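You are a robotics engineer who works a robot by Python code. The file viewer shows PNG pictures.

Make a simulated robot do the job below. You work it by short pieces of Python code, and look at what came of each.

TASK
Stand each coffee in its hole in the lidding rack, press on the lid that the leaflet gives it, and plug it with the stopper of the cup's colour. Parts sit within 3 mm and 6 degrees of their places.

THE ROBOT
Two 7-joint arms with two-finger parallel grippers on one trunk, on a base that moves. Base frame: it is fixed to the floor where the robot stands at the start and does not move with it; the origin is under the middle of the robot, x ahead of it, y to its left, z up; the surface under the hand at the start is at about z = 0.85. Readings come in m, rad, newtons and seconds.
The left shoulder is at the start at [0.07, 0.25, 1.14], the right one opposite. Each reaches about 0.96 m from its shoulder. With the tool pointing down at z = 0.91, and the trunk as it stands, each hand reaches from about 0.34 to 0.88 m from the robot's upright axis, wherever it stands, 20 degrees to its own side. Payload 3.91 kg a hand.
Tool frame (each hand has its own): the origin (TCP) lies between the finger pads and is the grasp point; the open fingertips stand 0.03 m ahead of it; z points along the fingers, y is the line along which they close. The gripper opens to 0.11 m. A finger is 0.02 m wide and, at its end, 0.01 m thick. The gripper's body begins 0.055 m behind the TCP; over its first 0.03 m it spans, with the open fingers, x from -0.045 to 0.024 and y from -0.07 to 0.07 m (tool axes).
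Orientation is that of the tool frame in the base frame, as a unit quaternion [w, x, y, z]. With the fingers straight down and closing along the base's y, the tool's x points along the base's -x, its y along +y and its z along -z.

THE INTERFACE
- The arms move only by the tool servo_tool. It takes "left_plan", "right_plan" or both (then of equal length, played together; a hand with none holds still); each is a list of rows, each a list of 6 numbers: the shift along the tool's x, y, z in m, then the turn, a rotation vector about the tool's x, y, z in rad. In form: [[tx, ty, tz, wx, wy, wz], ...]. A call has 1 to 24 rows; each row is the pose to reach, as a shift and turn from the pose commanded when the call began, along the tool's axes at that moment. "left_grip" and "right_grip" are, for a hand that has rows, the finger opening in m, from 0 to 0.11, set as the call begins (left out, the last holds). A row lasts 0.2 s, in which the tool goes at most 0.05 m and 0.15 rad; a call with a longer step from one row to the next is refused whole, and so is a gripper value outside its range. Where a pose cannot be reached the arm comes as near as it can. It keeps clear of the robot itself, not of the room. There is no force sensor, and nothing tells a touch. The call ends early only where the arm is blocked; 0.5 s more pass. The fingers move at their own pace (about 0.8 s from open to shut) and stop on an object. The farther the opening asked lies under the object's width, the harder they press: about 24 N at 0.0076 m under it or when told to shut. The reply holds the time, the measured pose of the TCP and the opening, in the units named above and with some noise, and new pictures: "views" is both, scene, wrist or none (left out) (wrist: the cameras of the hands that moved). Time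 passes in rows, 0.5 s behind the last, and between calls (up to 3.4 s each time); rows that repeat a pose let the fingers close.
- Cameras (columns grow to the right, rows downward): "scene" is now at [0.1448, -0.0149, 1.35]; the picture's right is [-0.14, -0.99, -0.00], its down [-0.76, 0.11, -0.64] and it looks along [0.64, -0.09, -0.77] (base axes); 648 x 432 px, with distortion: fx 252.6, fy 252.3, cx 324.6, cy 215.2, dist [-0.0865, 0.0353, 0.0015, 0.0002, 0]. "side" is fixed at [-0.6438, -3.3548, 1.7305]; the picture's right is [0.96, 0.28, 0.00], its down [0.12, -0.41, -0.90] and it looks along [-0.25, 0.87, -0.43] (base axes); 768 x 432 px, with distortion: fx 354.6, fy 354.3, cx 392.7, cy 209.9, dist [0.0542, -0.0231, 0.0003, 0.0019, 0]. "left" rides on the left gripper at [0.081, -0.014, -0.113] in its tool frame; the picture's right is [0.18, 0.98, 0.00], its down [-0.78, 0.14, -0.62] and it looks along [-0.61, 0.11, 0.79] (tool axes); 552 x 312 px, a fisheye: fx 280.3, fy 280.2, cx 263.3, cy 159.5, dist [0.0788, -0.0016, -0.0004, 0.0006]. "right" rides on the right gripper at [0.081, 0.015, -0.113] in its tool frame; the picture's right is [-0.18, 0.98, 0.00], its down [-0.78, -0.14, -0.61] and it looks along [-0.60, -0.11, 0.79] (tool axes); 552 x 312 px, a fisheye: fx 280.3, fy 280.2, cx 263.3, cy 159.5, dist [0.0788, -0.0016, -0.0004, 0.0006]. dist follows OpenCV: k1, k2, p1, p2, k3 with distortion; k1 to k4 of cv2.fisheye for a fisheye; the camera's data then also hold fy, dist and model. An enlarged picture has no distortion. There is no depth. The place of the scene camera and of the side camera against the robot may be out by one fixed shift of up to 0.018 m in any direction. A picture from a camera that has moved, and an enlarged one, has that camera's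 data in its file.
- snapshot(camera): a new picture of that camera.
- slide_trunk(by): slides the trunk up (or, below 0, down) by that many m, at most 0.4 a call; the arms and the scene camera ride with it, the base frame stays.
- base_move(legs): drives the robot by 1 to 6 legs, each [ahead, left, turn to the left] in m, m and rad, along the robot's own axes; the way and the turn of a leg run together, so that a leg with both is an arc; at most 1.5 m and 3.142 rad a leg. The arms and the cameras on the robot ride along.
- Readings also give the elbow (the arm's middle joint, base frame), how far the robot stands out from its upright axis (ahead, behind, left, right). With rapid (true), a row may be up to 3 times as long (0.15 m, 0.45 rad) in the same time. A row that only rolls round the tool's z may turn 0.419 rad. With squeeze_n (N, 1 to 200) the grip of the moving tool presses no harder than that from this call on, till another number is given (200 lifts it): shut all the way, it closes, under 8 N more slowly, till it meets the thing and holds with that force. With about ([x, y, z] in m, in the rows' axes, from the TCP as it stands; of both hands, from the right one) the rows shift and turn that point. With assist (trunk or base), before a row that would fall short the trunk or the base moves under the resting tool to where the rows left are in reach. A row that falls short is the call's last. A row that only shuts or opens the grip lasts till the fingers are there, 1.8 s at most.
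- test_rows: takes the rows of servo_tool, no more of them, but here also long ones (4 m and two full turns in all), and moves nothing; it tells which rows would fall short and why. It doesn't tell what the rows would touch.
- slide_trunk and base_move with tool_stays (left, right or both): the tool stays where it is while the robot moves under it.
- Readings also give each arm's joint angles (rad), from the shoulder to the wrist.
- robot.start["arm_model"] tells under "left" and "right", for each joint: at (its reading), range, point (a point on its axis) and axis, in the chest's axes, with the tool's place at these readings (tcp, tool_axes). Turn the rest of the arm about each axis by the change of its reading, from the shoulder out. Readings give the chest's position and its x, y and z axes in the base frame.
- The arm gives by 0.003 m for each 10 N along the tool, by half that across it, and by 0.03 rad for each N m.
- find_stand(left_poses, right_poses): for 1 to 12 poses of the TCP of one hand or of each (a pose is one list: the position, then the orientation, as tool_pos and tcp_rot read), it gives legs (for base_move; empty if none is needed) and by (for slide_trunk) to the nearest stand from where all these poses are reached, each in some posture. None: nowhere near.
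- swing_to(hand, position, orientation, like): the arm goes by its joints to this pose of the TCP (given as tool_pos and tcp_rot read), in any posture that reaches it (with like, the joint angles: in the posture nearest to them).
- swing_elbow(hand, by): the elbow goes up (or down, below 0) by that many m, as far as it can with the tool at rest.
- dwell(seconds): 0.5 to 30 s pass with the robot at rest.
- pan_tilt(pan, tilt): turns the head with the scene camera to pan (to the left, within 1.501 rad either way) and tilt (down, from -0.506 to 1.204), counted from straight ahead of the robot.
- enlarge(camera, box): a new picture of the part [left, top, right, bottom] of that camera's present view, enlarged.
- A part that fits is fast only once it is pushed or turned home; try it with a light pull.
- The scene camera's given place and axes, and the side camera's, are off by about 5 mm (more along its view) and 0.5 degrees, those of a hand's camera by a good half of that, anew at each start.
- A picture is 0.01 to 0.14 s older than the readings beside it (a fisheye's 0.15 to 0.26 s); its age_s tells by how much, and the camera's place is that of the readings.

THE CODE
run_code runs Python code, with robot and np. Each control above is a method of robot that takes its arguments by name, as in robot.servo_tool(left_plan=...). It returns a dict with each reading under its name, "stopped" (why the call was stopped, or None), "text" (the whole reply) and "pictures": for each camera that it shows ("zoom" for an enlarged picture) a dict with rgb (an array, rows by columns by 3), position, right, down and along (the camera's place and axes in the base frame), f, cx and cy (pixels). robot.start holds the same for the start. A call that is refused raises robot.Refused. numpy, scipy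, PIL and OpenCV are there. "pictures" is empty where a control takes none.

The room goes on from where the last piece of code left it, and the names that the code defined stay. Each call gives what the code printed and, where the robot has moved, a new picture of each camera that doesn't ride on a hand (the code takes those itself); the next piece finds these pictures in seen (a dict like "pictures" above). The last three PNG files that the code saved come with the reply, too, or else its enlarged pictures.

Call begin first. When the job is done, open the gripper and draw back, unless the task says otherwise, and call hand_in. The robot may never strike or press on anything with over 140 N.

Request:
begin()

```text
The code runs in /workdir/runs/start0.
time_s: 0.0
left_tool_pos: [0.5621, -0.0594, 1.1472]
left_tcp_rot: [-0.001, 0.0, 1.0, 0.001]
left_finger_gap: 0.1101
left_joint angles: [1.766, 0.124, -1.3, 1.419, -1.417, 1.887, -1.796]
left_elbow: [0.464, 0.2831, 1.2232]
right_tool_pos: [0.4601, -0.5257, 1.2348]
right_tcp_rot: [0.0, -0.001, 1.0, 0.0]
right_finger_gap: 0.11
right_joint angles: [-0.052, 2.115, 0.318, 1.646, 2.142, -1.749, 0.232]
right_elbow: [0.1004, -0.588, 1.3509]
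trunk travel left (down, up): [-0.575, 0.365]
robot x, y, heading: [0.0018, -0.0032, -0.002]
stands out: [0.609, 0.29, 0.353, 0.671]
chest position: [0.0039, -0.002, 1.1401]
chest axes: [[1.0, 0.0, -0.0034], [0.0, 1.0, 0.0019], [0.0034, -0.0019, 1.0]]
head pan, tilt: [-0.136, 0.871]
at 0 s; pictures: scene, side
```

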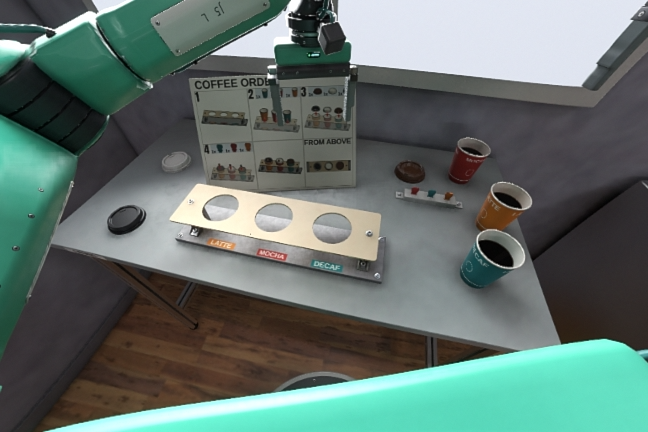

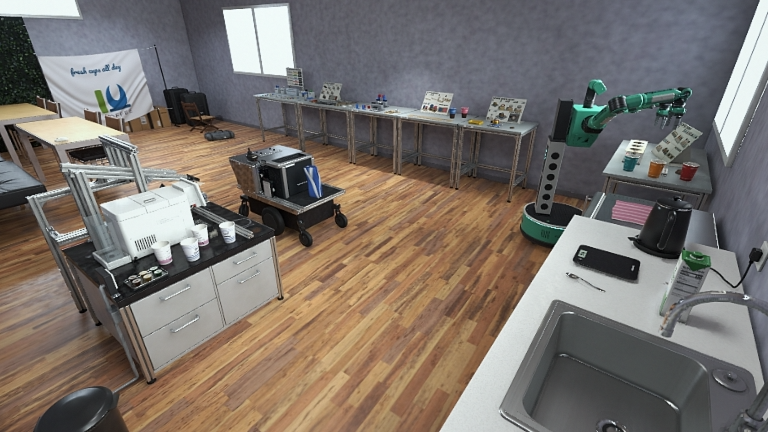

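```python
from PIL import Image
import cv2
def save(p,name,s=1):
    im=Image.fromarray(np.asarray(p['rgb']).astype(np.uint8))
    if s!=1: im=im.resize((int(im.width*s),int(im.height*s)),Image.LANCZOS)
    im.save(name)
print(robot.start.keys())
print(robot.start['arm_model'])
r=robot.enlarge(camera='scene',box=[180,65,370,200]); save(r['pictures']['zoom'],'a.png')
print({k:v for k,v in r['pictures']['zoom'].items() if k!='rgb'}, r['pictures']['zoom']['rgb'].shape)
r=robot.enlarge(camera='scene',box=[380,125,550,300]); save(r['pictures']['zoom'],'b.png')
r=robot.enlarge(camera='scene',box=[90,140,400,300]); save(r['pictures']['zoom'],'c.png')
```

```text
dict_keys(['stopped', 'text', 'time_s', 'left_tool_pos', 'left_tcp_rot', 'left_finger_gap', 'left_joint angles', 'left_elbow', 'right_tool_pos', 'right_tcp_rot', 'right_finger_gap', 'right_joint angles', 'right_elbow', 'trunk travel left (down, up)', 'robot x, y, heading', 'stands out', 'chest position', 'chest axes', 'head pan, tilt', 'pictures', 'arm_model'])
{'left': {'at': [1.76645, 0.12479, -1.30027, 1.41895, -1.41738, 1.88583, -1.79647], 'range': [[-1.15192, 2.96706], [-0.40143, 2.56563], [-2.56563, 2.56563], [0.03491, 2.51327], [-2.86234, 2.86234], [-2.00713, 2.00713], [-3.00197, 3.00197]], 'point': [[0.0661, 0.1765, 0.0002], [0.0661, 0.2521, 0.0001], [0.1828, 0.2671, 0.0236], [0.4564, 0.2829, 0.0842], [0.5004, 0.1787, 0.1244], [0.5535, -0.0542, 0.2033], [0.5539, -0.0544, 0.1483]], 'axis': [[0.0, -1.0, 0.0019], [-0.1977, 0.0018, 0.9803], [-0.9726, -0.1248, -0.1959], [0.2231, -0.2669, -0.9375], [-0.211, 0.9258, -0.3137], [0.9746, 0.2239, 0.0052], [-0.006, 0.0028, 1.0]], 'slides': [False, False, False, False, False, False, False], 'tcp': [0.5547, -0.0548, 0.0133], 'tool_axes': [[-1.0, -0.0001, -0.006], [0.0, 1.0,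 -0.0028], [0.006, -0.0028, -1.0]]}, 'right': {'at': [-0.05149, 2.11534, 0.31817, 1.64602, 2.14065, -1.74812, 0.23178], 'range': [[-1.15192, 2.96706], [-0.40143, 2.56563], [-2.56563, 2.56563], [0.03491, 2.51327], [-2.86234, 2.86234], [-2.00713, 2.00713], [-3.00197, 3.00197]], 'point': [[0.0661, -0.1723, 0.0009], [0.0661, -0.2479, 0.001], [0.0691, -0.3504, 0.0633], [0.0953, -0.5864, 0.2131], [0.2105, -0.5764, 0.2453], [0.4513, -0.5194, 0.291], [0.4516, -0.5196, 0.236]], 'axis': [[0.0, -1.0, 0.0019], [-0.9988, 0.0001, 0.0481], [0.0249, -0.8544, 0.5191], [-0.2735, 0.4936, 0.8256], [0.957, 0.2263, 0.1817], [0.2293, -0.9733, 0.0044], [0.0062, -0.0031, -1.0]], 'slides': [False, False, False, False, False, False, False], 'tcp': [0.4525, -0.52, 0.101], 'tool_axes': [[-1.0, 0.0003, -0.0062], [0.0004, 1.0, -0.0031], [0.0062, -0.0031, -1.0]]}}
{'position': array([ 0.1448, -0.0149,  1.35  ]), 'right': array([-0.1363, -0.9907, -0.0014]), 'down': array([-0.7596,  0.1054, -0.6418]), 'along': array([ 0.636 , -0.0864, -0.7669]), 'f': 771.3, 'cx': 484.1, 'cy': 482.9, 'age_s': 0.088} (436, 648, 3)
at 0 s; pictures: a.png, b.png, c.png
```

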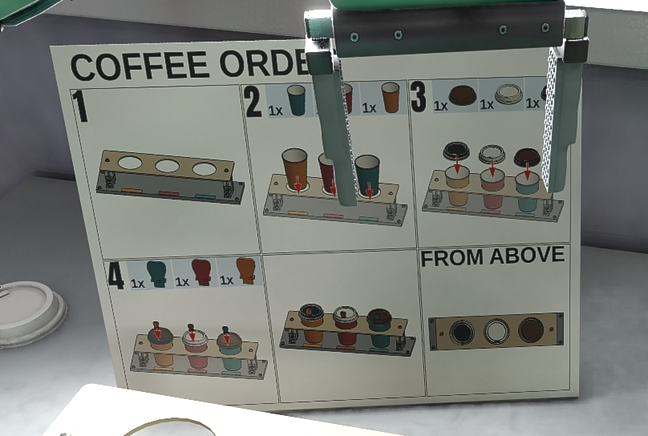

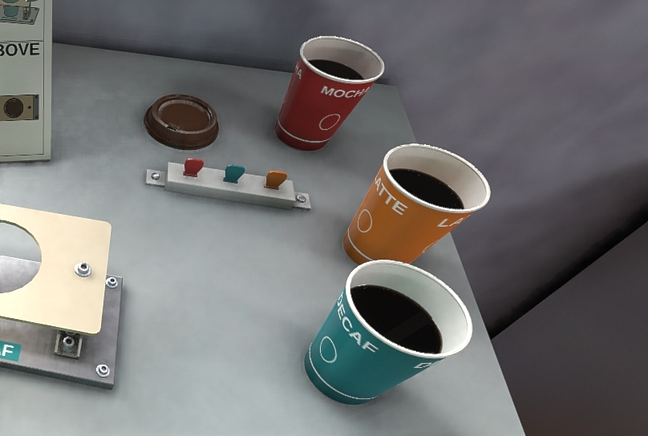

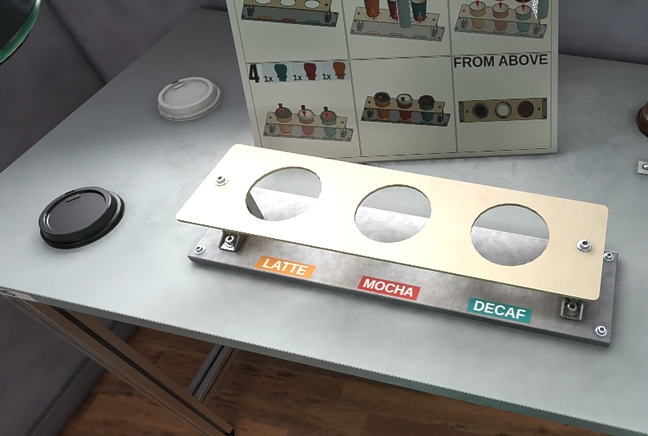

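```python
r=robot.enlarge(camera='scene',box=[295,80,365,135]); save(r['pictures']['zoom'],'a.png')
r=robot.enlarge(camera='scene',box=[250,135,360,190]); save(r['pictures']['zoom'],'b.png')
L=robot.snapshot(camera='left')['pictures']['left']; R=robot.snapshot(camera='right')['pictures']['right']
print({k:v for k,v in L.items() if k!='rgb'})
print({k:v for k,v in robot.start['pictures']['scene'].items() if k!='rgb'})
Image.fromarray(np.vstack([L['rgb'],R['rgb']])).resize((1104,1248),Image.LANCZOS).save('c.png')
```

```text
{'position': array([ 0.4825, -0.0746,  1.2618]), 'right': array([-1.782e-01,  9.840e-01,  3.000e-04]), 'down': array([0.777 , 0.1405, 0.6135]), 'along': array([ 0.6036,  0.1095, -0.7897]), 'f': 280.3, 'cx': 263.3, 'cy': 159.5, 'fy': 280.2, 'dist': array([ 0.0788, -0.0016, -0.0004,  0.0006]), 'model': 'fisheye', 'age_s': 0.194}
{'position': array([ 0.1448, -0.0149,  1.35  ]), 'right': array([-0.1363, -0.9907, -0.0014]), 'down': array([-0.7596,  0.1054, -0.6418]), 'along': array([ 0.636 , -0.0864, -0.7669]), 'f': 252.6, 'cx': 324.6, 'cy': 215.2, 'fy': 252.3, 'dist': array([-0.0865,  0.0353,  0.0015,  0.0002,  0.    ]), 'model': 'radial', 'age_s': 0.088}
at 0 s; pictures: a.png, b.png, c.png
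```

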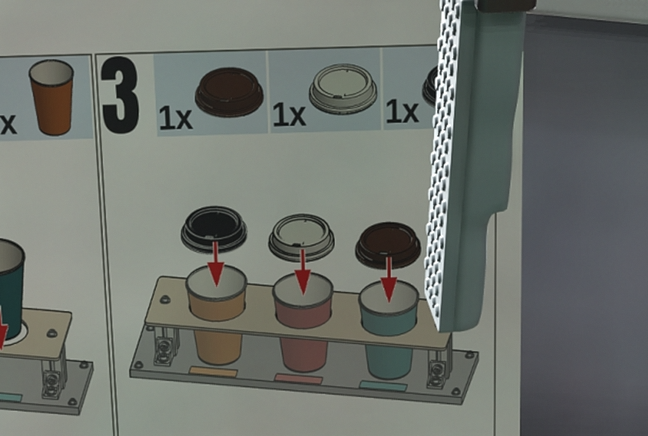

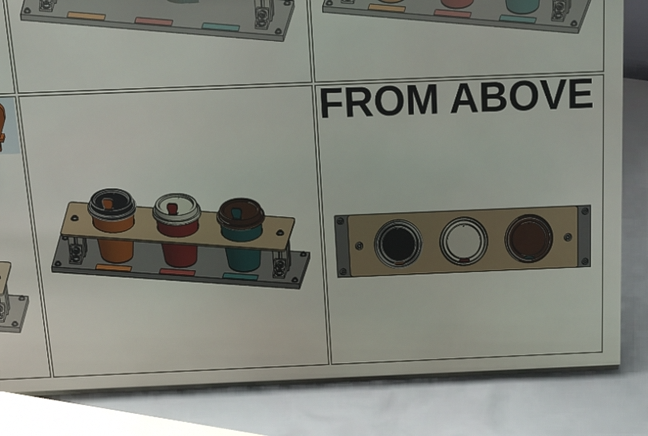

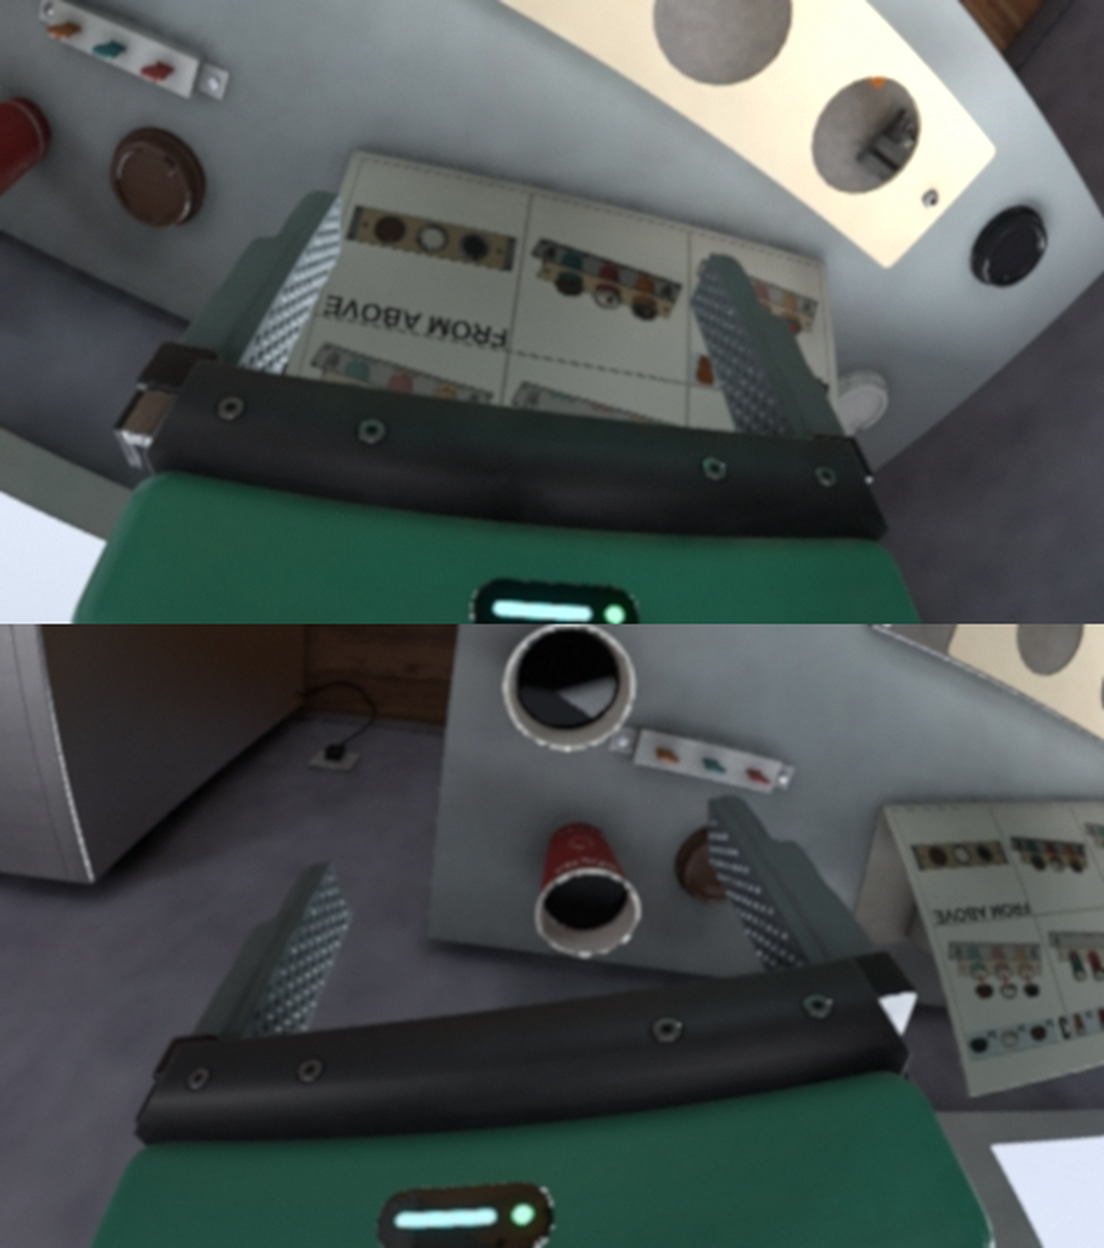

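```python
r=robot.enlarge(camera='scene',box=[303,152,357,182]); save(r['pictures']['zoom'],'a.png',1.6)
r=robot.enlarge(camera='scene',box=[200,138,260,186]); save(r['pictures']['zoom'],'b.png',1.6)
r=robot.enlarge(camera='scene',box=[254,150,308,184]); save(r['pictures']['zoom'],'c.png',1.6)
```

```text
at 0 s; pictures: a.png, b.png, c.png
```

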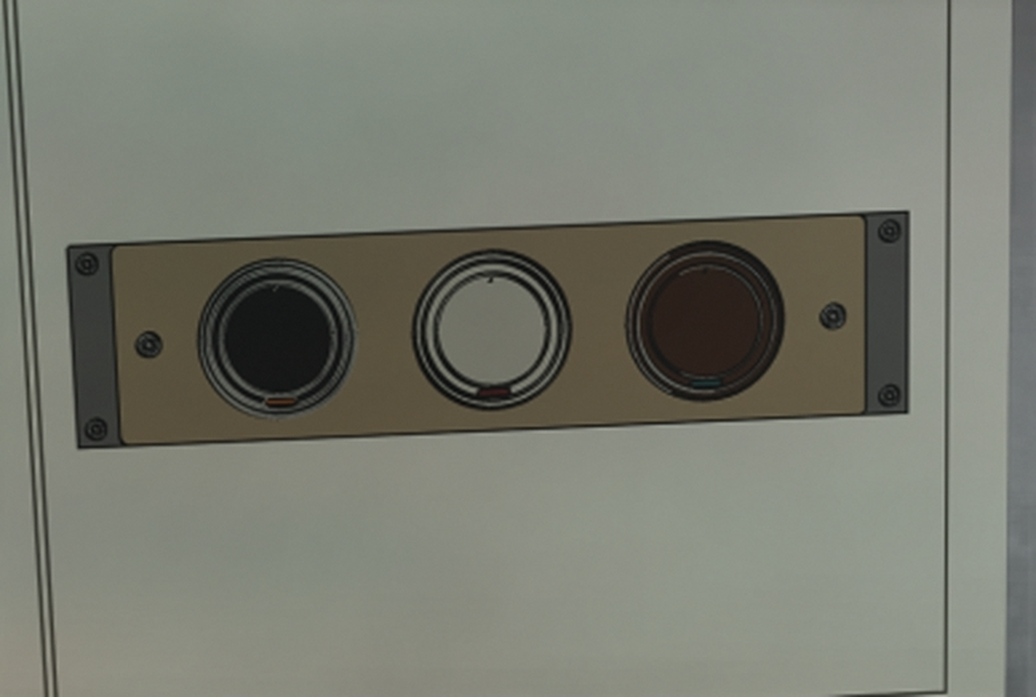

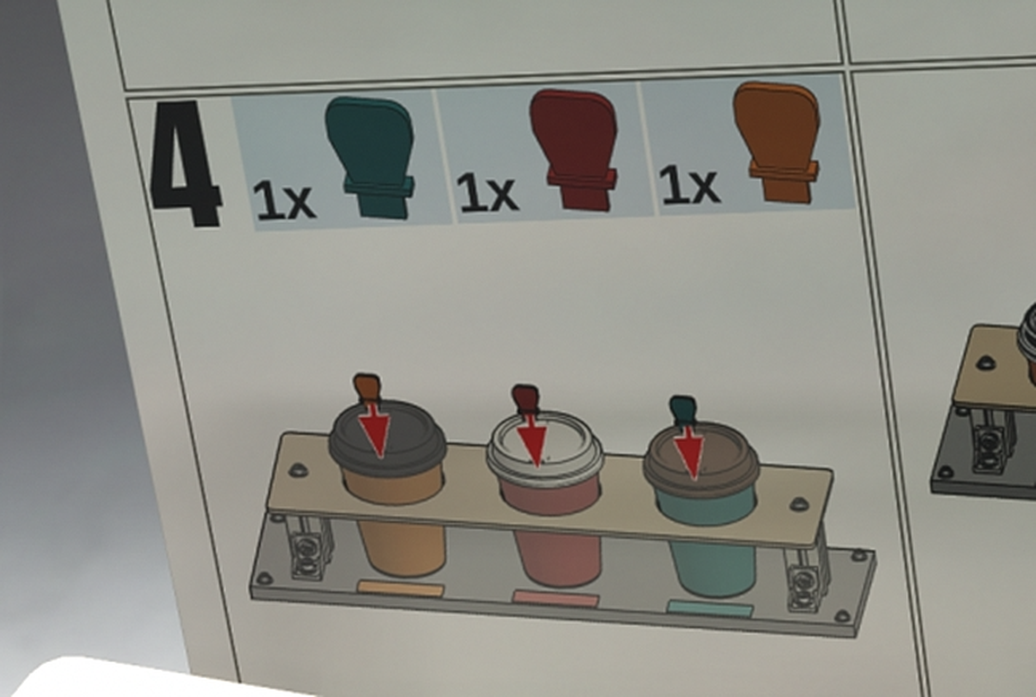

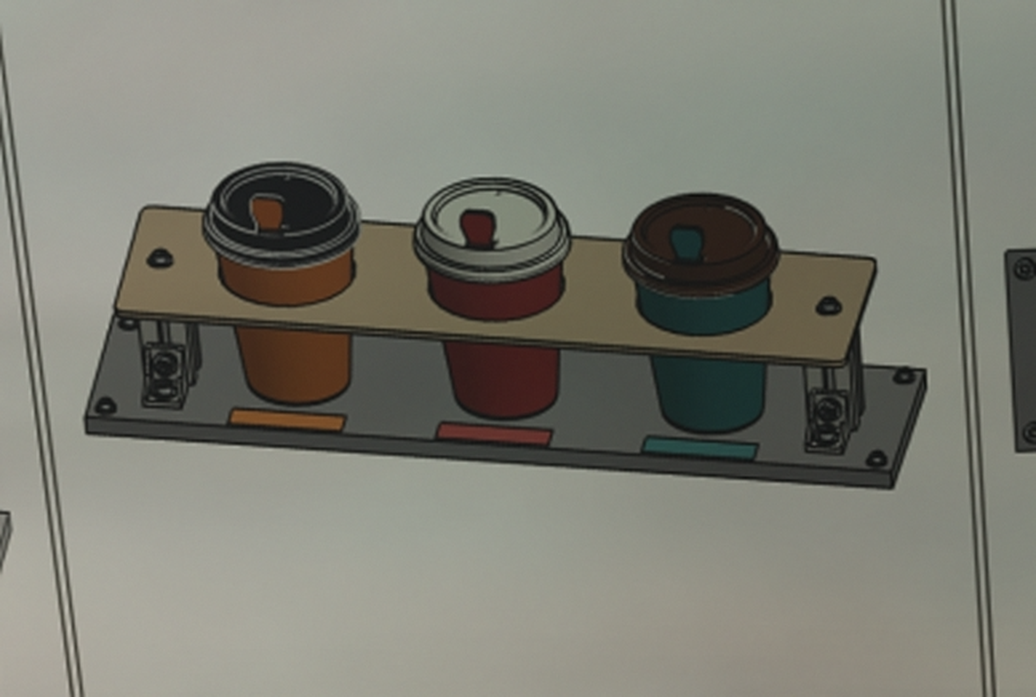

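```python
from scipy.spatial.transform import Rotation as Rot
from scipy.optimize import least_squares
from PIL import ImageDraw
np.set_printoptions(precision=4,suppress=True,linewidth=160)
def q2R(q): return Rot.from_quat([q[1],q[2],q[3],q[0]]).as_matrix()
def R2q(R):
    q=Rot.from_matrix(R).as_quat(); return [float(q[3]),float(q[0]),float(q[1]),float(q[2])]
def camR(p):
    M=np.array([p['right'],p['down'],p['along']],float).T
    u,s,vt=np.linalg.svd(M); return u@vt
def Kmat(p): return np.array([[p['f'],0,p['cx']],[0,p.get('fy',p['f']),p['cy']],[0,0,1.]])
def ray(p,uv):
    uv=np.array(uv,float).reshape(-1,1,2); m=p.get('model')
    if m=='fisheye': n=cv2.fisheye.undistortPoints(uv,Kmat(p),np.array(p['dist'],float))
    elif m=='radial': n=cv2.undistortPointsIter(uv,Kmat(p),np.array(p['dist'],float),None,None,(3,100,1e-9))
    else: n=(uv-[p['cx'],p['cy']])/[p['f'],p.get('fy',p['f'])]
    n=n.reshape(-1,2); d=np.c_[n,np.ones(len(n))]@camR(p).T
    return d/np.linalg.norm(d,axis=1,keepdims=True)
def proj(p,X):
    X=np.array(X,float).reshape(-1,3); c=(X-p['position'])@camR(p); m=p.get('model')
    if m=='fisheye':
        r=np.hypot(c[:,0],c[:,1]); th=np.arctan2(r,c[:,2]); k=p['dist']
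        td=th*(1+k[0]*th**2+k[1]*th**4+k[2]*th**6+k[3]*th**8); n=c[:,:2]*(td/np.maximum(r,1e-12))[:,None]
    elif m=='radial':
        return cv2.projectPoints(c,np.zeros(3),np.zeros(3),Kmat(p),np.array(p['dist'],float))[0].reshape(-1,2)
    else: n=c[:,:2]/c[:,2:]
    return n*[p['f'],p.get('fy',p['f'])]+[p['cx'],p['cy']]
def onz(p,uv,z):
    d=ray(p,uv); o=np.array(p['position']); t=(z-o[2])/d[:,2]; return o+d*t[:,None]
def tri(obs):
    A=np.zeros((3,3)); b=np.zeros(3)
    for p,uv in obs:
        d=ray(p,uv)[0]; M=np.eye(3)-np.outer(d,d); A+=M; b+=M@p['position']
    X=np.linalg.solve(A,b)
    return X,[np.round(proj(p,X)[0]-uv,1) for p,uv in obs]
S0=robot.start['pictures']['scene']
for n,uv,z in [('black',(126,219),.86),('white',(176,161),.86),('brown',(410,171),.86),('teal top',(499,250),.96),('or top',(511,196),.96),('red top',(473,147),.96),('teal bot',(476,274),.85),('or bot',(490,223),.85),('red bot',(460,175),.85),('stopR',(415,192),.88),('stopO',(450,196),.88),('h1',(220,208),.93),('h2',(273,217),.93),('h3',(332,228),.93),('leafBL',(205,190),.85),('leafBR',(356,187),.85),('tab FL',(50,246),.85),('tab FR',(560,357),.85),('base FL',(176,238),.86),('base FR',(381,280),.86)]:
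    print(n,onz(S0,uv,z))
print(tri([(S0,(410,171)),(L,(79,88))]))
print(tri([(S0,(220,208)),(L,(433,68))]))
print(tri([(S0,(126,217)),(L,(505,123))]))
print(tri([(S0,(473,147)),(R,(294,144))]))
print(tri([(S0,(511,196)),(R,(285,31))]))
print(tri([(S0,(190,78)),(R,(552,215))]))
print(tri([(S0,(356,187)),(R,(444,90)),(L,(178,76))]))
print(tri([(S0,(363,73)),(R,(484,236))]))
```

```text
black [[0.6105 0.4458 0.86  ]]
white [[0.8425 0.3716 0.86  ]]
brown [[ 0.688  -0.3481  0.86  ]]
teal top [[ 0.3402 -0.3691  0.96  ]]
or top [[ 0.4671 -0.4805  0.96  ]]
red top [[ 0.6528 -0.4906  0.96  ]]
teal bot [[ 0.3454 -0.3802  0.85  ]]
or bot [[ 0.4749 -0.4928  0.85  ]]
red bot [[ 0.6622 -0.5042  0.85  ]]
stopR [[ 0.5815 -0.3171  0.88  ]]
stopO [[ 0.555  -0.4057  0.88  ]]
h1 [[0.5468 0.1687 0.93  ]]
h2 [[0.5035 0.0491 0.93  ]]
h3 [[ 0.4566 -0.0727  0.93  ]]
leafBL [[0.7011 0.2572 0.85  ]]
leafBR [[ 0.6513 -0.1744  0.85  ]]
tab FL [[0.5559 0.6135 0.85  ]]
tab FR [[ 0.1684 -0.4493  0.85  ]]
base FL [[0.5297 0.2954 0.86  ]]
base FR [[ 0.3593 -0.1631  0.86  ]]
(array([ 0.6965, -0.3553,  0.8538]), [array([ 0.7, -0.4]), array([ 1.4, -0.3])])
(array([0.5455, 0.1672, 0.93  ]), [array([0.6, 0.3]), array([0.9, 0.7])])
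(array([0.6114, 0.4416, 0.8641]), [array([0.8, 0.6]), array([0.7, 0.9])])
(array([ 0.6669, -0.5064,  0.9464]), [array([0.4, 0.8]), array([0.7, 1.2])])
(array([ 0.4726, -0.4945,  0.9488]), [array([1.2, 1.1]), array([1.5, 2.1])])
(array([1.0713, 0.3078, 0.9909]), [array([ 5.4, 10.1]), array([6.1, 8.4])])
(array([ 0.65  , -0.1748,  0.8539]), [array([ 0.4, -0.7]), array([-0.5,  1.9]), array([ 2. , -3.4])])
(array([ 0.7885, -0.1983,  1.1137]), [array([-0.3, -1.8]), array([-1. , -2.1])])
at 0 s; pictures: none, as the robot has not moved
```

```python
ST=dict(robot.start)
def upd(r):
    global ST
    for k,v in r.items():
        if k!='pictures': ST[k]=v
    if r.get('stopped'): print('STOPPED',r['stopped'])
    return r
def pose(h): return np.array(ST[h+'_tool_pos'],float), q2R(ST[h+'_tcp_rot'])
def Rz(d): return Rot.from_euler('z',d,degrees=True).as_matrix()
RD=np.diag([-1.,1,-1])
def down(yaw,pitch=0,roll=0):
    # yaw about base z (deg); pitch>0 leans the fingers forward (away from the camera side)
    return Rz(yaw)@Rot.from_euler('y',-pitch,degrees=True).as_matrix()@Rot.from_euler('x',roll,degrees=True).as_matrix()@RD
def rows_to(p0,R0,p1,R1,step=0.03,astep=0.1,smooth=True):
    d=R0.T@(np.array(p1)-p0); w=Rot.from_matrix(R0.T@R1).as_rotvec()
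    k=1.5 if smooth else 1
    n=max(1,int(np.ceil(k*max(np.linalg.norm(d)/step,np.linalg.norm(w)/astep))))
    s=np.arange(1,n+1)/n
    if smooth: s=3*s**2-2*s**3
    return [(p0+R0@(d*t),R0@Rot.from_rotvec(w*t).as_matrix()) for t in s]
def play(h,poses,p0,R0,grip=None,**kw):
    for i in range(0,len(poses),24):
        ch=poses[i:i+24]
        rows=[[float(x) for x in np.r_[R0.T@(p-p0),Rot.from_matrix(R0.T@R).as_rotvec()]] for p,R in ch]
        a={h+'_plan':rows}; a.update(kw)
        if grip is not None and i==0: a[h+'_grip']=float(grip)
        r=upd(robot.servo_tool(**a))
        if r.get('stopped'): print(r['text']); return r
        if 'short' in r['text']: print(r['text']); return r
        p0,R0=ch[-1]
    return r
def show(h):
    p,R=pose(h); E=Rot.from_matrix(R@RD.T).as_euler('ZYX',degrees=True)
    print(h,'pos',p,'ypr',np.round(E,2),'gap',ST[h+'_finger_gap'],'q',ST[h+'_joint angles'],'t',ST['time_s'])
def go(h,p1=None,R1=None,step=0.04,astep=0.12,grip=None,quiet=False,**kw):
    p0,R0=pose(h)
    if p1 is None:p1=p0
    if R1 is None:R1=R0
    r=play(h,rows_to(p0,R0,np.array(p1,float),R1,step,astep),p0,R0,grip,**kw)
    if not quiet: show(h)
    return r
def test(h,ps):
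    p0,R0=pose(h)
    rows=[[float(x) for x in np.r_[R0.T@(np.array(p)-p0),Rot.from_matrix(R0.T@R).as_rotvec()]] for p,R in ps]
    print(robot.test_rows(**{h+'_plan':rows})['text'])
def snap(c):
    r=robot.snapshot(camera=c); upd(r); return r['pictures'][c]
def zoom(c,box):
    r=robot.enlarge(camera=c,box=[int(round(b)) for b in box]); upd(r); return r['pictures']['zoom']
r=robot.snapshot(camera='right'); print(r['text'])
r=robot.enlarge(camera='right',box=[290,30,420,150]); print(r['text']); print({k:v for k,v in r['pictures']['zoom'].items() if k!='rgb'},r['pictures']['zoom']['rgb'].shape); save(r['pictures']['zoom'],'a.png')
test('right',[([0.5,-0.3,1.15],down(-20)),([0.34,-0.37,1.1],down(-20)),([0.34,-0.37,0.95],down(-20)),([0.66,-0.5,1.1],down(-20)),([0.66,-0.5,0.95],down(-20)),([0.546,0.168,1.1],down(-20)),([0.546,0.168,.96],down(-20))])
test('left',[([0.61,0.44,1.15],down(-20)),([0.61,0.44,0.88],down(-20)),([0.84,0.37,1.0],down(-20)),([0.84,0.37,.88],down(-20))])
```

```text
taken
3.57 times; it has an f, cx and cy of its own
{'position': array([ 0.3798, -0.5108,  1.3479]), 'right': array([0.178 , 0.984 , 0.0009]), 'down': array([ 0.7755, -0.1409,  0.6155]), 'along': array([ 0.6058, -0.1089, -0.7882]), 'f': 1000.4, 'cx': -95.8, 'cy': 560.5, 'age_s': 0.208} (552, 552, 3)
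right hand would fall short: row 6, 7 (row 6: the arm would meet the other arm; short by 0.343 m and 0.0 rad; another posture of the arm reaches the last pose; with assist the robot looks for a place from which the rows are in reach)
left hand would fall short: row 3, 4 (row 3: joint 7 at its end (1 is at the shoulder); short by 0.263 m and 0.0 rad; no clear posture reaches the last pose from here; it does with the base 0.1 m ahead and 0.0 to the left; it does with the tool turned by [0.227, -0.471, 0.0] rad about the base axes; with assist the robot looks for a place from which the rows are in reach)
at 0 s; pictures: scene, side, a.png
```

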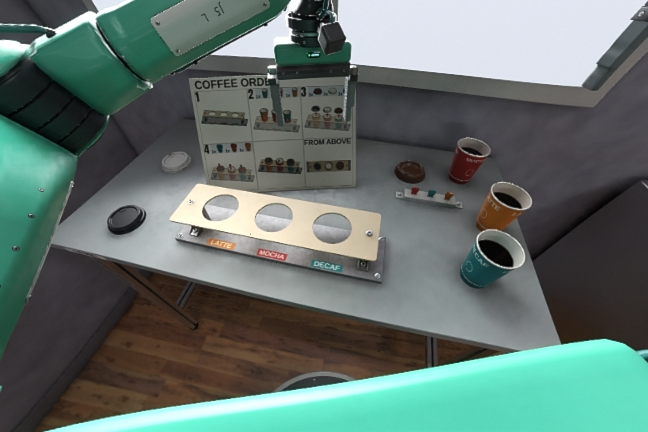

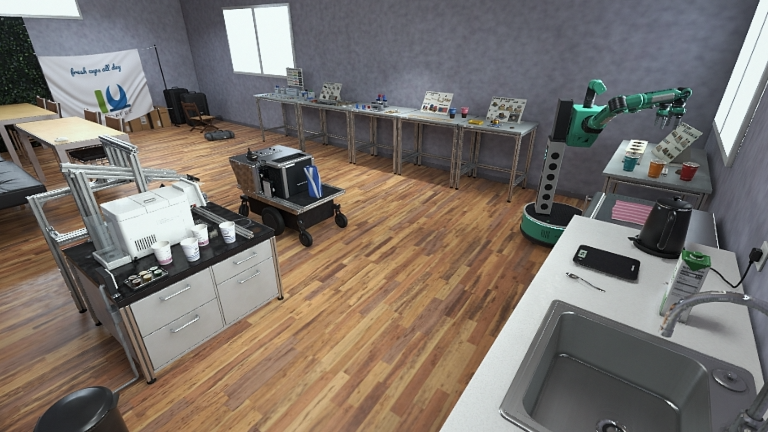

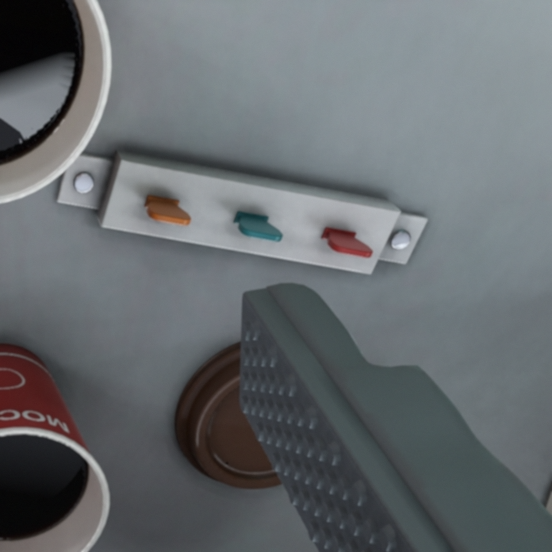

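```python
go('left',[0.50,0.05,1.13],down(-15))
L=snap('left'); save(L,'a.png',2)
def zoomat(c,X,half,P=None):
    P=P or snap(c); u,v=proj(P,X)[0]; H,W=P['rgb'].shape[:2]
    u=np.clip(u,half,W-half); v=np.clip(v,half,H-half)
    return zoom(c,[u-half,v-half,u+half,v+half])
Z=zoomat('left',[0.5035,0.049,0.93],60,L); save(Z,'b.png',1.5)
```

```text
left pos [0.5003 0.0502 1.1324] ypr [-14.95  -0.03  -0.23] gap 0.1101 q [1.852, 0.454, -1.424, 1.824, -1.255, 1.756, -1.981] t 1.6
at 2 s; pictures: scene, side, a.png, b.png
```

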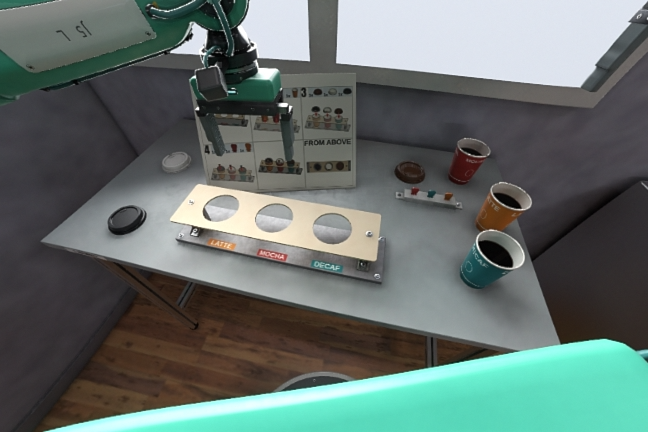

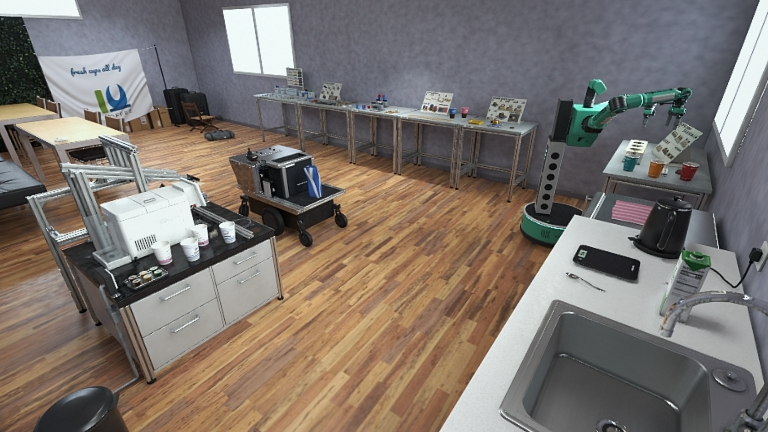

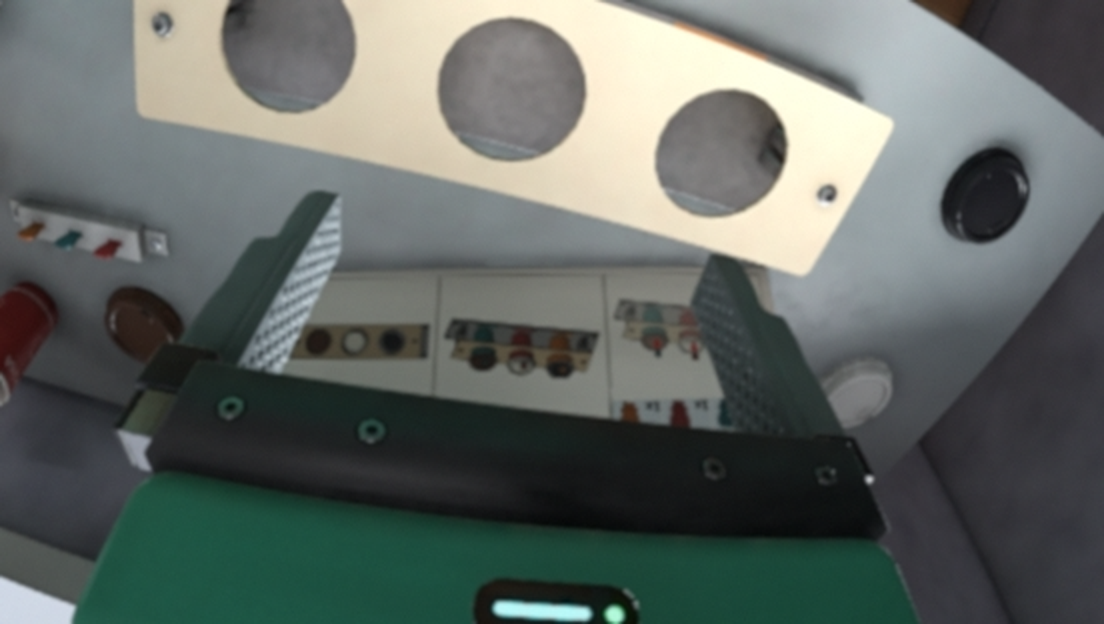

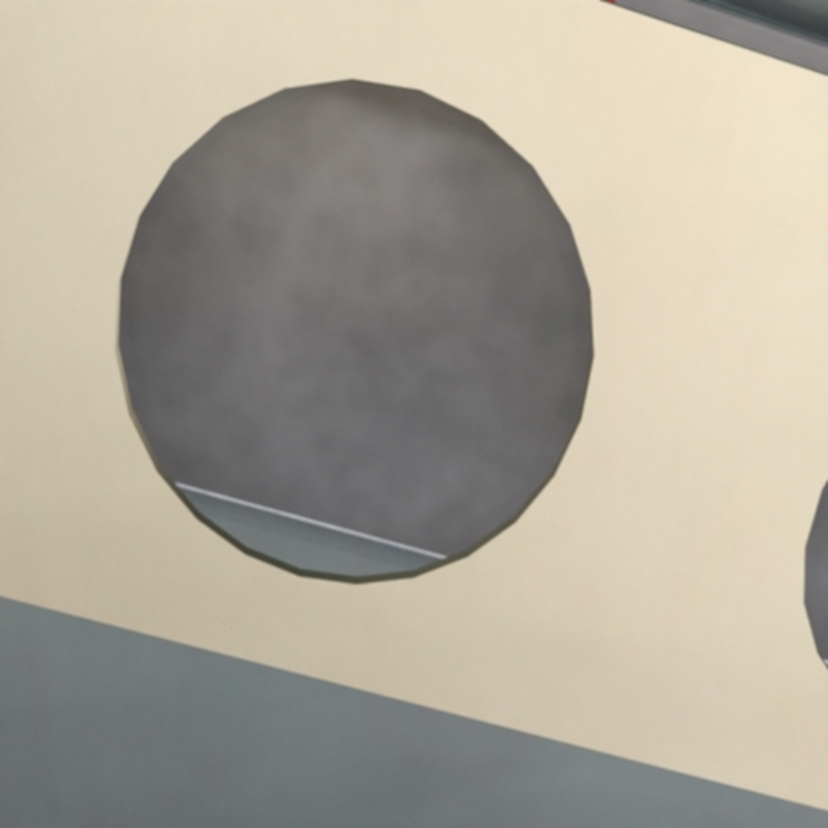

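```python
from scipy.ndimage import map_coordinates, gaussian_filter
H0=np.array([[0.5455,0.1675,0.93],[0.5025,0.048,0.93],[0.4585,-0.0715,0.93]])
def circ(c,r,n=96,R=np.eye(3)):
    a=np.arange(n)*2*np.pi/n; return np.array(c)+r*np.c_[np.cos(a),np.sin(a),0*a]@R.T
def zoom_pts(c,P,X,mar=8,minhalf=20):
    uv=proj(P,X); H,W=P['rgb'].shape[:2]
    lo=uv.min(0)-mar; hi=uv.max(0)+mar; m=(lo+hi)/2; half=min(max((hi-lo).max()/2,minhalf),H/2)
    u=np.clip(m[0],half,W-half); v=np.clip(m[1],half,H-half)
    return zoom(c,[u-half,v-half,u+half,v+half])
def hole_edges(Z,c,r=0.042,w=0.009):
    im=Z['rgb'].astype(float); g=gaussian_filter(im[...,0]*1.0,0.7); out=[]
    o=proj(Z,circ(c,r+w)); i=proj(Z,circ(c,r-w)); Hh,W=g.shape
    for a,b in zip(o,i):
        if min(a.min(),b.min())<2 or max(a[0],b[0])>W-3 or max(a[1],b[1])>Hh-3: continue
        t=np.linspace(0,1,400); P=a+(b-a)*t[:,None]; v=map_coordinates(g,[P[:,1],P[:,0]],order=1)
        col=im[int(a[1]),int(a[0])]
        if v[0]<150 or col[0]-col[2]<8: continue
        k=np.where(v<v[0]-40)[0]
        if len(k)==0: continue
        k=k[0]; px=400/np.linalg.norm(b-a); dv=-np.gradient(v); s=slice(max(0,int(k-3*px)),min(400,int(k+3*px)))
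        wv=np.clip(dv[s],0,None)**2; tt=(t[s]*wv).sum()/wv.sum()
        out.append(a+(b-a)*tt)
    return np.array(out)
CAL={'left':[],'right':[]}
def collect(h):
    P=snap(h); n=0
    for j,c in enumerate(H0):
        uv=proj(P,circ(c,0.045))
        if uv[:,0].min()<0 or uv[:,0].max()>552 or uv[:,1].min()<-10 or uv[:,1].max()>190: continue
        Z=zoom_pts(h,P,circ(c,0.05),4); e=hole_edges(Z,c)
        if len(e)>40: CAL[h].append((j,Z,e,len(VIEWS))); n+=1
    VIEWS.append((h,P)); print('holes',n)
VIEWS=[]
for i in range(3):
    r=robot.snapshot(camera='left'); print(r['pictures']['left']['position'],r['pictures']['left']['along'],[k for k in r])
collect('left')
for p,R in [([0.47,0.05,1.05],down(-20)),([0.47,0.12,1.06],down(25)),([0.43,0.0,1.07],down(-45)),([0.42,0.08,1.12],down(-20,20))]:
    go('left',p,R); robot.dwell(seconds=0.5); collect('left')
def draw(Z,pts_list,s=1):
    im=Image.fromarray(Z['rgb']); im=im.resize((int(im.width*s),int(im.height*s)),Image.LANCZOS); d=ImageDraw.Draw(im)
    for pts,col in pts_list:
        for u,v in np.array(pts).reshape(-1,2):
            u=(u+.5)*s-.5; v=(v+.5)*s-.5; d.ellipse([u-1,v-1,u+1,v+1],fill=col)
    return im
def sheet(ims,name,cols=4,size=None):
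    ims=[Image.fromarray(i['rgb']) if isinstance(i,dict) else i for i in ims]
    if size: ims=[i.resize((size,int(size*i.height/i.width)),Image.LANCZOS) for i in ims]
    w=max(i.width for i in ims);h=max(i.height for i in ims); cols=min(cols,len(ims)); rows=-(-len(ims)//cols)
    S=Image.new('RGB',(w*cols,h*rows))
    for k,i in enumerate(ims): S.paste(i,(w*(k%cols),h*(k//cols)))
    S.save(name)
sheet([draw(Z,[(e,'red')]) for j,Z,e,v in CAL['left']],'a.png',4,300)
```

```text
[0.4184 0.0557 1.2438] [ 0.611  -0.0532 -0.7898] ['stopped', 'text', 'taken', 'pictures']
[0.4184 0.0557 1.2438] [ 0.611  -0.0532 -0.7898] ['stopped', 'text', 'taken', 'pictures']
[0.4184 0.0557 1.2438] [ 0.611  -0.0532 -0.7898] ['stopped', 'text', 'taken', 'pictures']
holes 2
left pos [0.4692 0.0504 1.0504] ypr [-20.04   0.15   0.21] gap 0.1101 q [1.751, 0.485, -1.494, 1.988, -1.361, 1.653, -1.974] t 3.5
holes 2
left pos [0.4703 0.1213 1.0604] ypr [24.96  0.    0.  ] gap 0.1101 q [1.808, 0.67, -1.527, 2.063, -1.319, 1.649, -1.302] t 6.4
holes 2
left pos [ 0.4286 -0.0007  1.0689] ypr [-44.92   0.     0.  ] gap 0.1101 q [1.763, 0.351, -1.431, 2.002, -1.323, 1.679, -2.248] t 10.5
holes 3
left pos [0.4197 0.0807 1.1192] ypr [-19.98 -20.27  -0.17] gap 0.1101 q [1.864, 0.628, -1.346, 2.285, -1.477, 1.623, -1.812] t 12.6
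holes 2
at 13 s; pictures: scene, side, a.png
```

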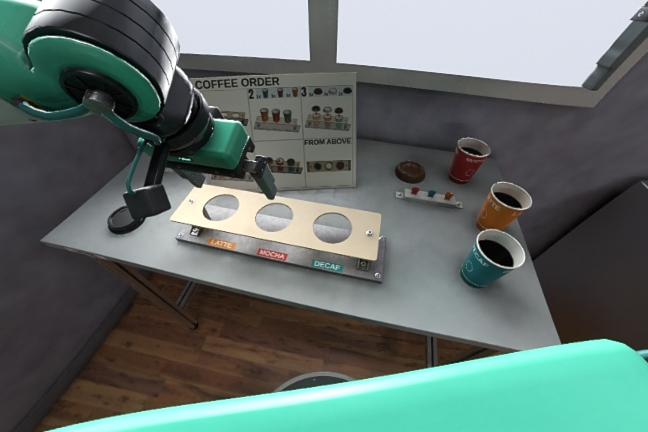

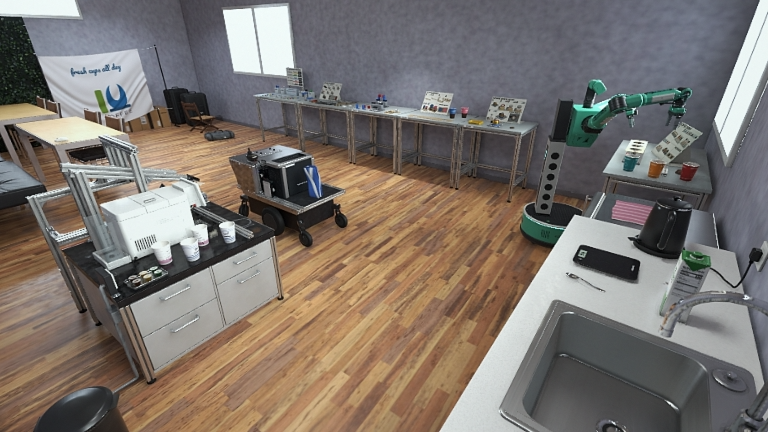

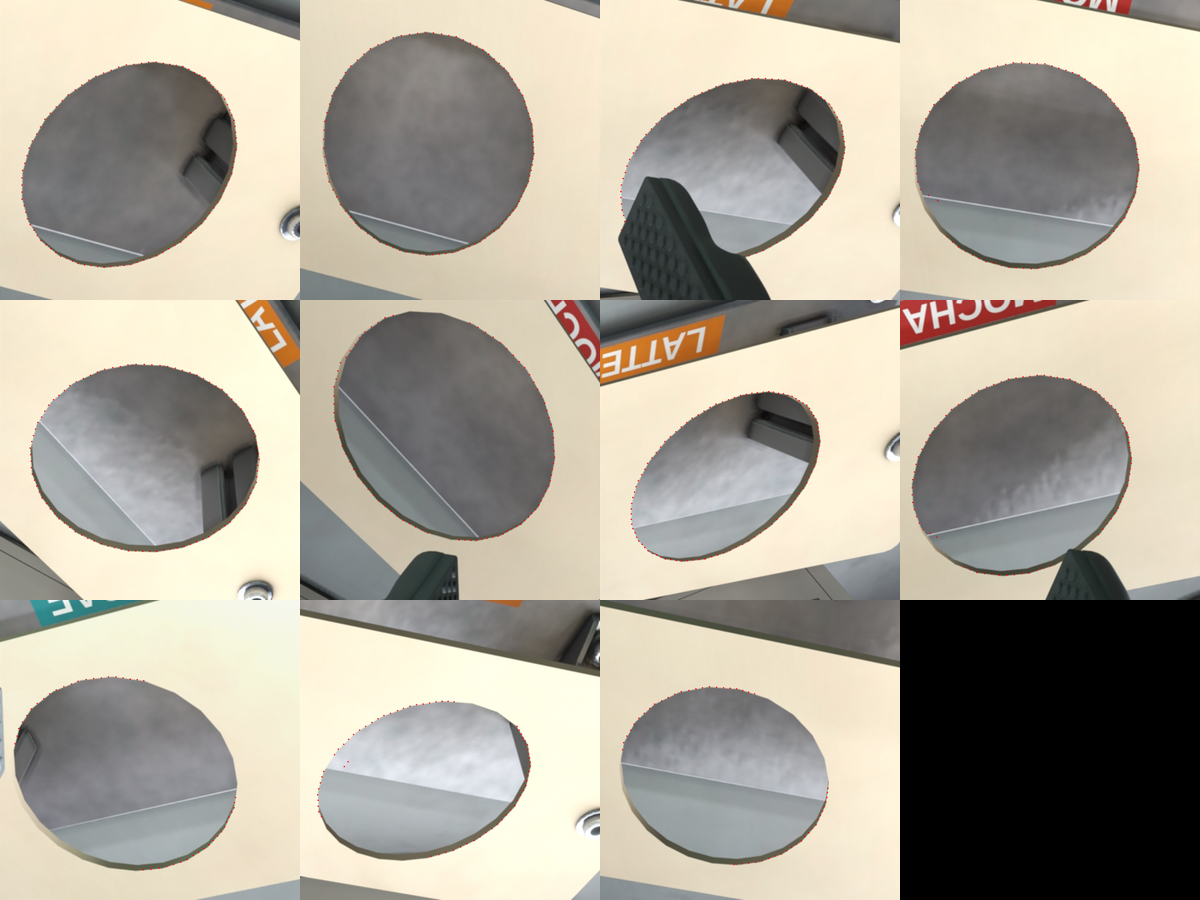

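```python
for p,R in [([0.49,0.10,1.12],down(50)),([0.50,0.12,1.07],down(0,-15)),([0.46,0.10,1.10],down(-10,0,20)),([0.42,0.04,1.2],down(-20,0,0))]:
    go('left',p,R); robot.dwell(seconds=0.5); collect('left')
def corr(p,x):
    q=dict(p); R=camR(p); q['position']=np.array(p['position'])+R@x[:3]; R2=R@Rot.from_rotvec(x[3:6]).as_matrix()
    q['right'],q['down'],q['along']=R2.T; return q
def fitcal(hs):
    def res(x):
        out=[]
        for k,h in enumerate(hs):
            c=x[8+6*k:14+6*k]
            for j,Z,e,v in CAL[h]:
                X=onz(corr(Z,c),e,x[6]); out.append((np.linalg.norm(X[:,:2]-x[2*j:2*j+2],axis=1)-x[7])*1000)
            out.append(c[:3]/0.003*0.5); out.append(c[3:]/0.005*0.5)
        return np.concatenate(out)
    x0=np.r_[H0[:,:2].ravel(),0.93,0.042,np.zeros(6*len(hs))]
    s=least_squares(res,x0,loss='soft_l1',f_scale=0.2,x_scale=1e-3); x=s.x
    print('holes',x[:8],'med',np.median(np.abs(s.fun)))
    for k,h in enumerate(hs):
        c=x[8+6*k:14+6*k]; print(h,c)
        for j,Z,e,v in CAL[h]:
            X=onz(corr(Z,c),e,x[6])[:,:2]
            f=least_squares(lambda y:(np.linalg.norm(X-y[:2],axis=1)-y[2])*1000,np.r_[x[2*j:2*j+2],x[7]],loss='soft_l1',f_scale=0.1).x
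            print('  ',v,j,np.round((f-np.r_[x[2*j:2*j+2],x[7]])*1000,2))
    return x
x=fitcal(['left'])
go('left',[0.56,0.44,1.15],down(0))
```

```text
left pos [0.4921 0.0984 1.1202] ypr [49.8  -0.2   0.16] gap 0.1101 q [1.888, 0.585, -1.477, 1.918, -1.232, 1.73, -0.901] t 16.6
holes 1
left pos [0.4996 0.1209 1.0692] ypr [ 0.09 15.06 -0.22] gap 0.1101 q [1.744, 0.609, -1.485, 1.824, -1.134, 1.787, -1.861] t 19.8
holes 2
left pos [0.4604 0.1007 1.1022] ypr [-9.9   0.01 20.12] gap 0.1101 q [2.131, 0.435, -1.789, 1.993, -1.192, 1.74, -1.852] t 22.0
holes 2
left pos [0.4195 0.0396 1.2   ] ypr [-20.04   0.15   0.21] gap 0.1101 q [2.157, 0.452, -1.525, 1.922, -0.972, 1.663, -1.981] t 23.9
holes 3
holes [ 0.5395  0.1601  0.4949  0.0414  0.4506 -0.077   0.9408  0.0406] med 0.3209295290976105
left [ 0.0018 -0.0039 -0.0024 -0.0035 -0.0051  0.0024]
   0 0 [-0.11 -0.44  0.1 ]
   0 1 [-0.04 -0.8  -0.05]
   1 0 [0.47 0.44 0.17]
   1 1 [ 0.25  0.24 -0.04]
   2 0 [-1.27  0.39 -0.06]
   2 1 [-1.26  0.64 -0.23]
   3 0 [-0.25 -0.11 -0.1 ]
   3 1 [ 0.07  0.13 -0.1 ]
   3 2 [ 0.22  0.01 -0.04]
   4 0 [ 1.31 -0.21  0.31]
   4 1 [ 1.11 -0.89  0.25]
   5 0 [ 0.84 -0.06  0.15]
   6 0 [ 0.1  -0.39  0.  ]
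   6 1 [ 0.34 -0.01 -0.29]
   7 0 [-0.12 -0.03  0.14]
   7 1 [-0.55 -0.3   0.09]
   8 0 [0.01 0.69 0.17]
   8 1 [-0.16  0.15  0.04]
   8 2 [-0.28 -0.07 -0.09]
left pos [0.5608 0.4394 1.147 ] ypr [ 0.   -0.11  0.  ] gap 0.1101 q [2.053, 1.119, -1.693, 1.621, -1.342, 1.866, -2.616] t 28.8
at 29 s; pictures: scene, side, 068_zoom.png, 069_zoom.png, 070_zoom.png
```

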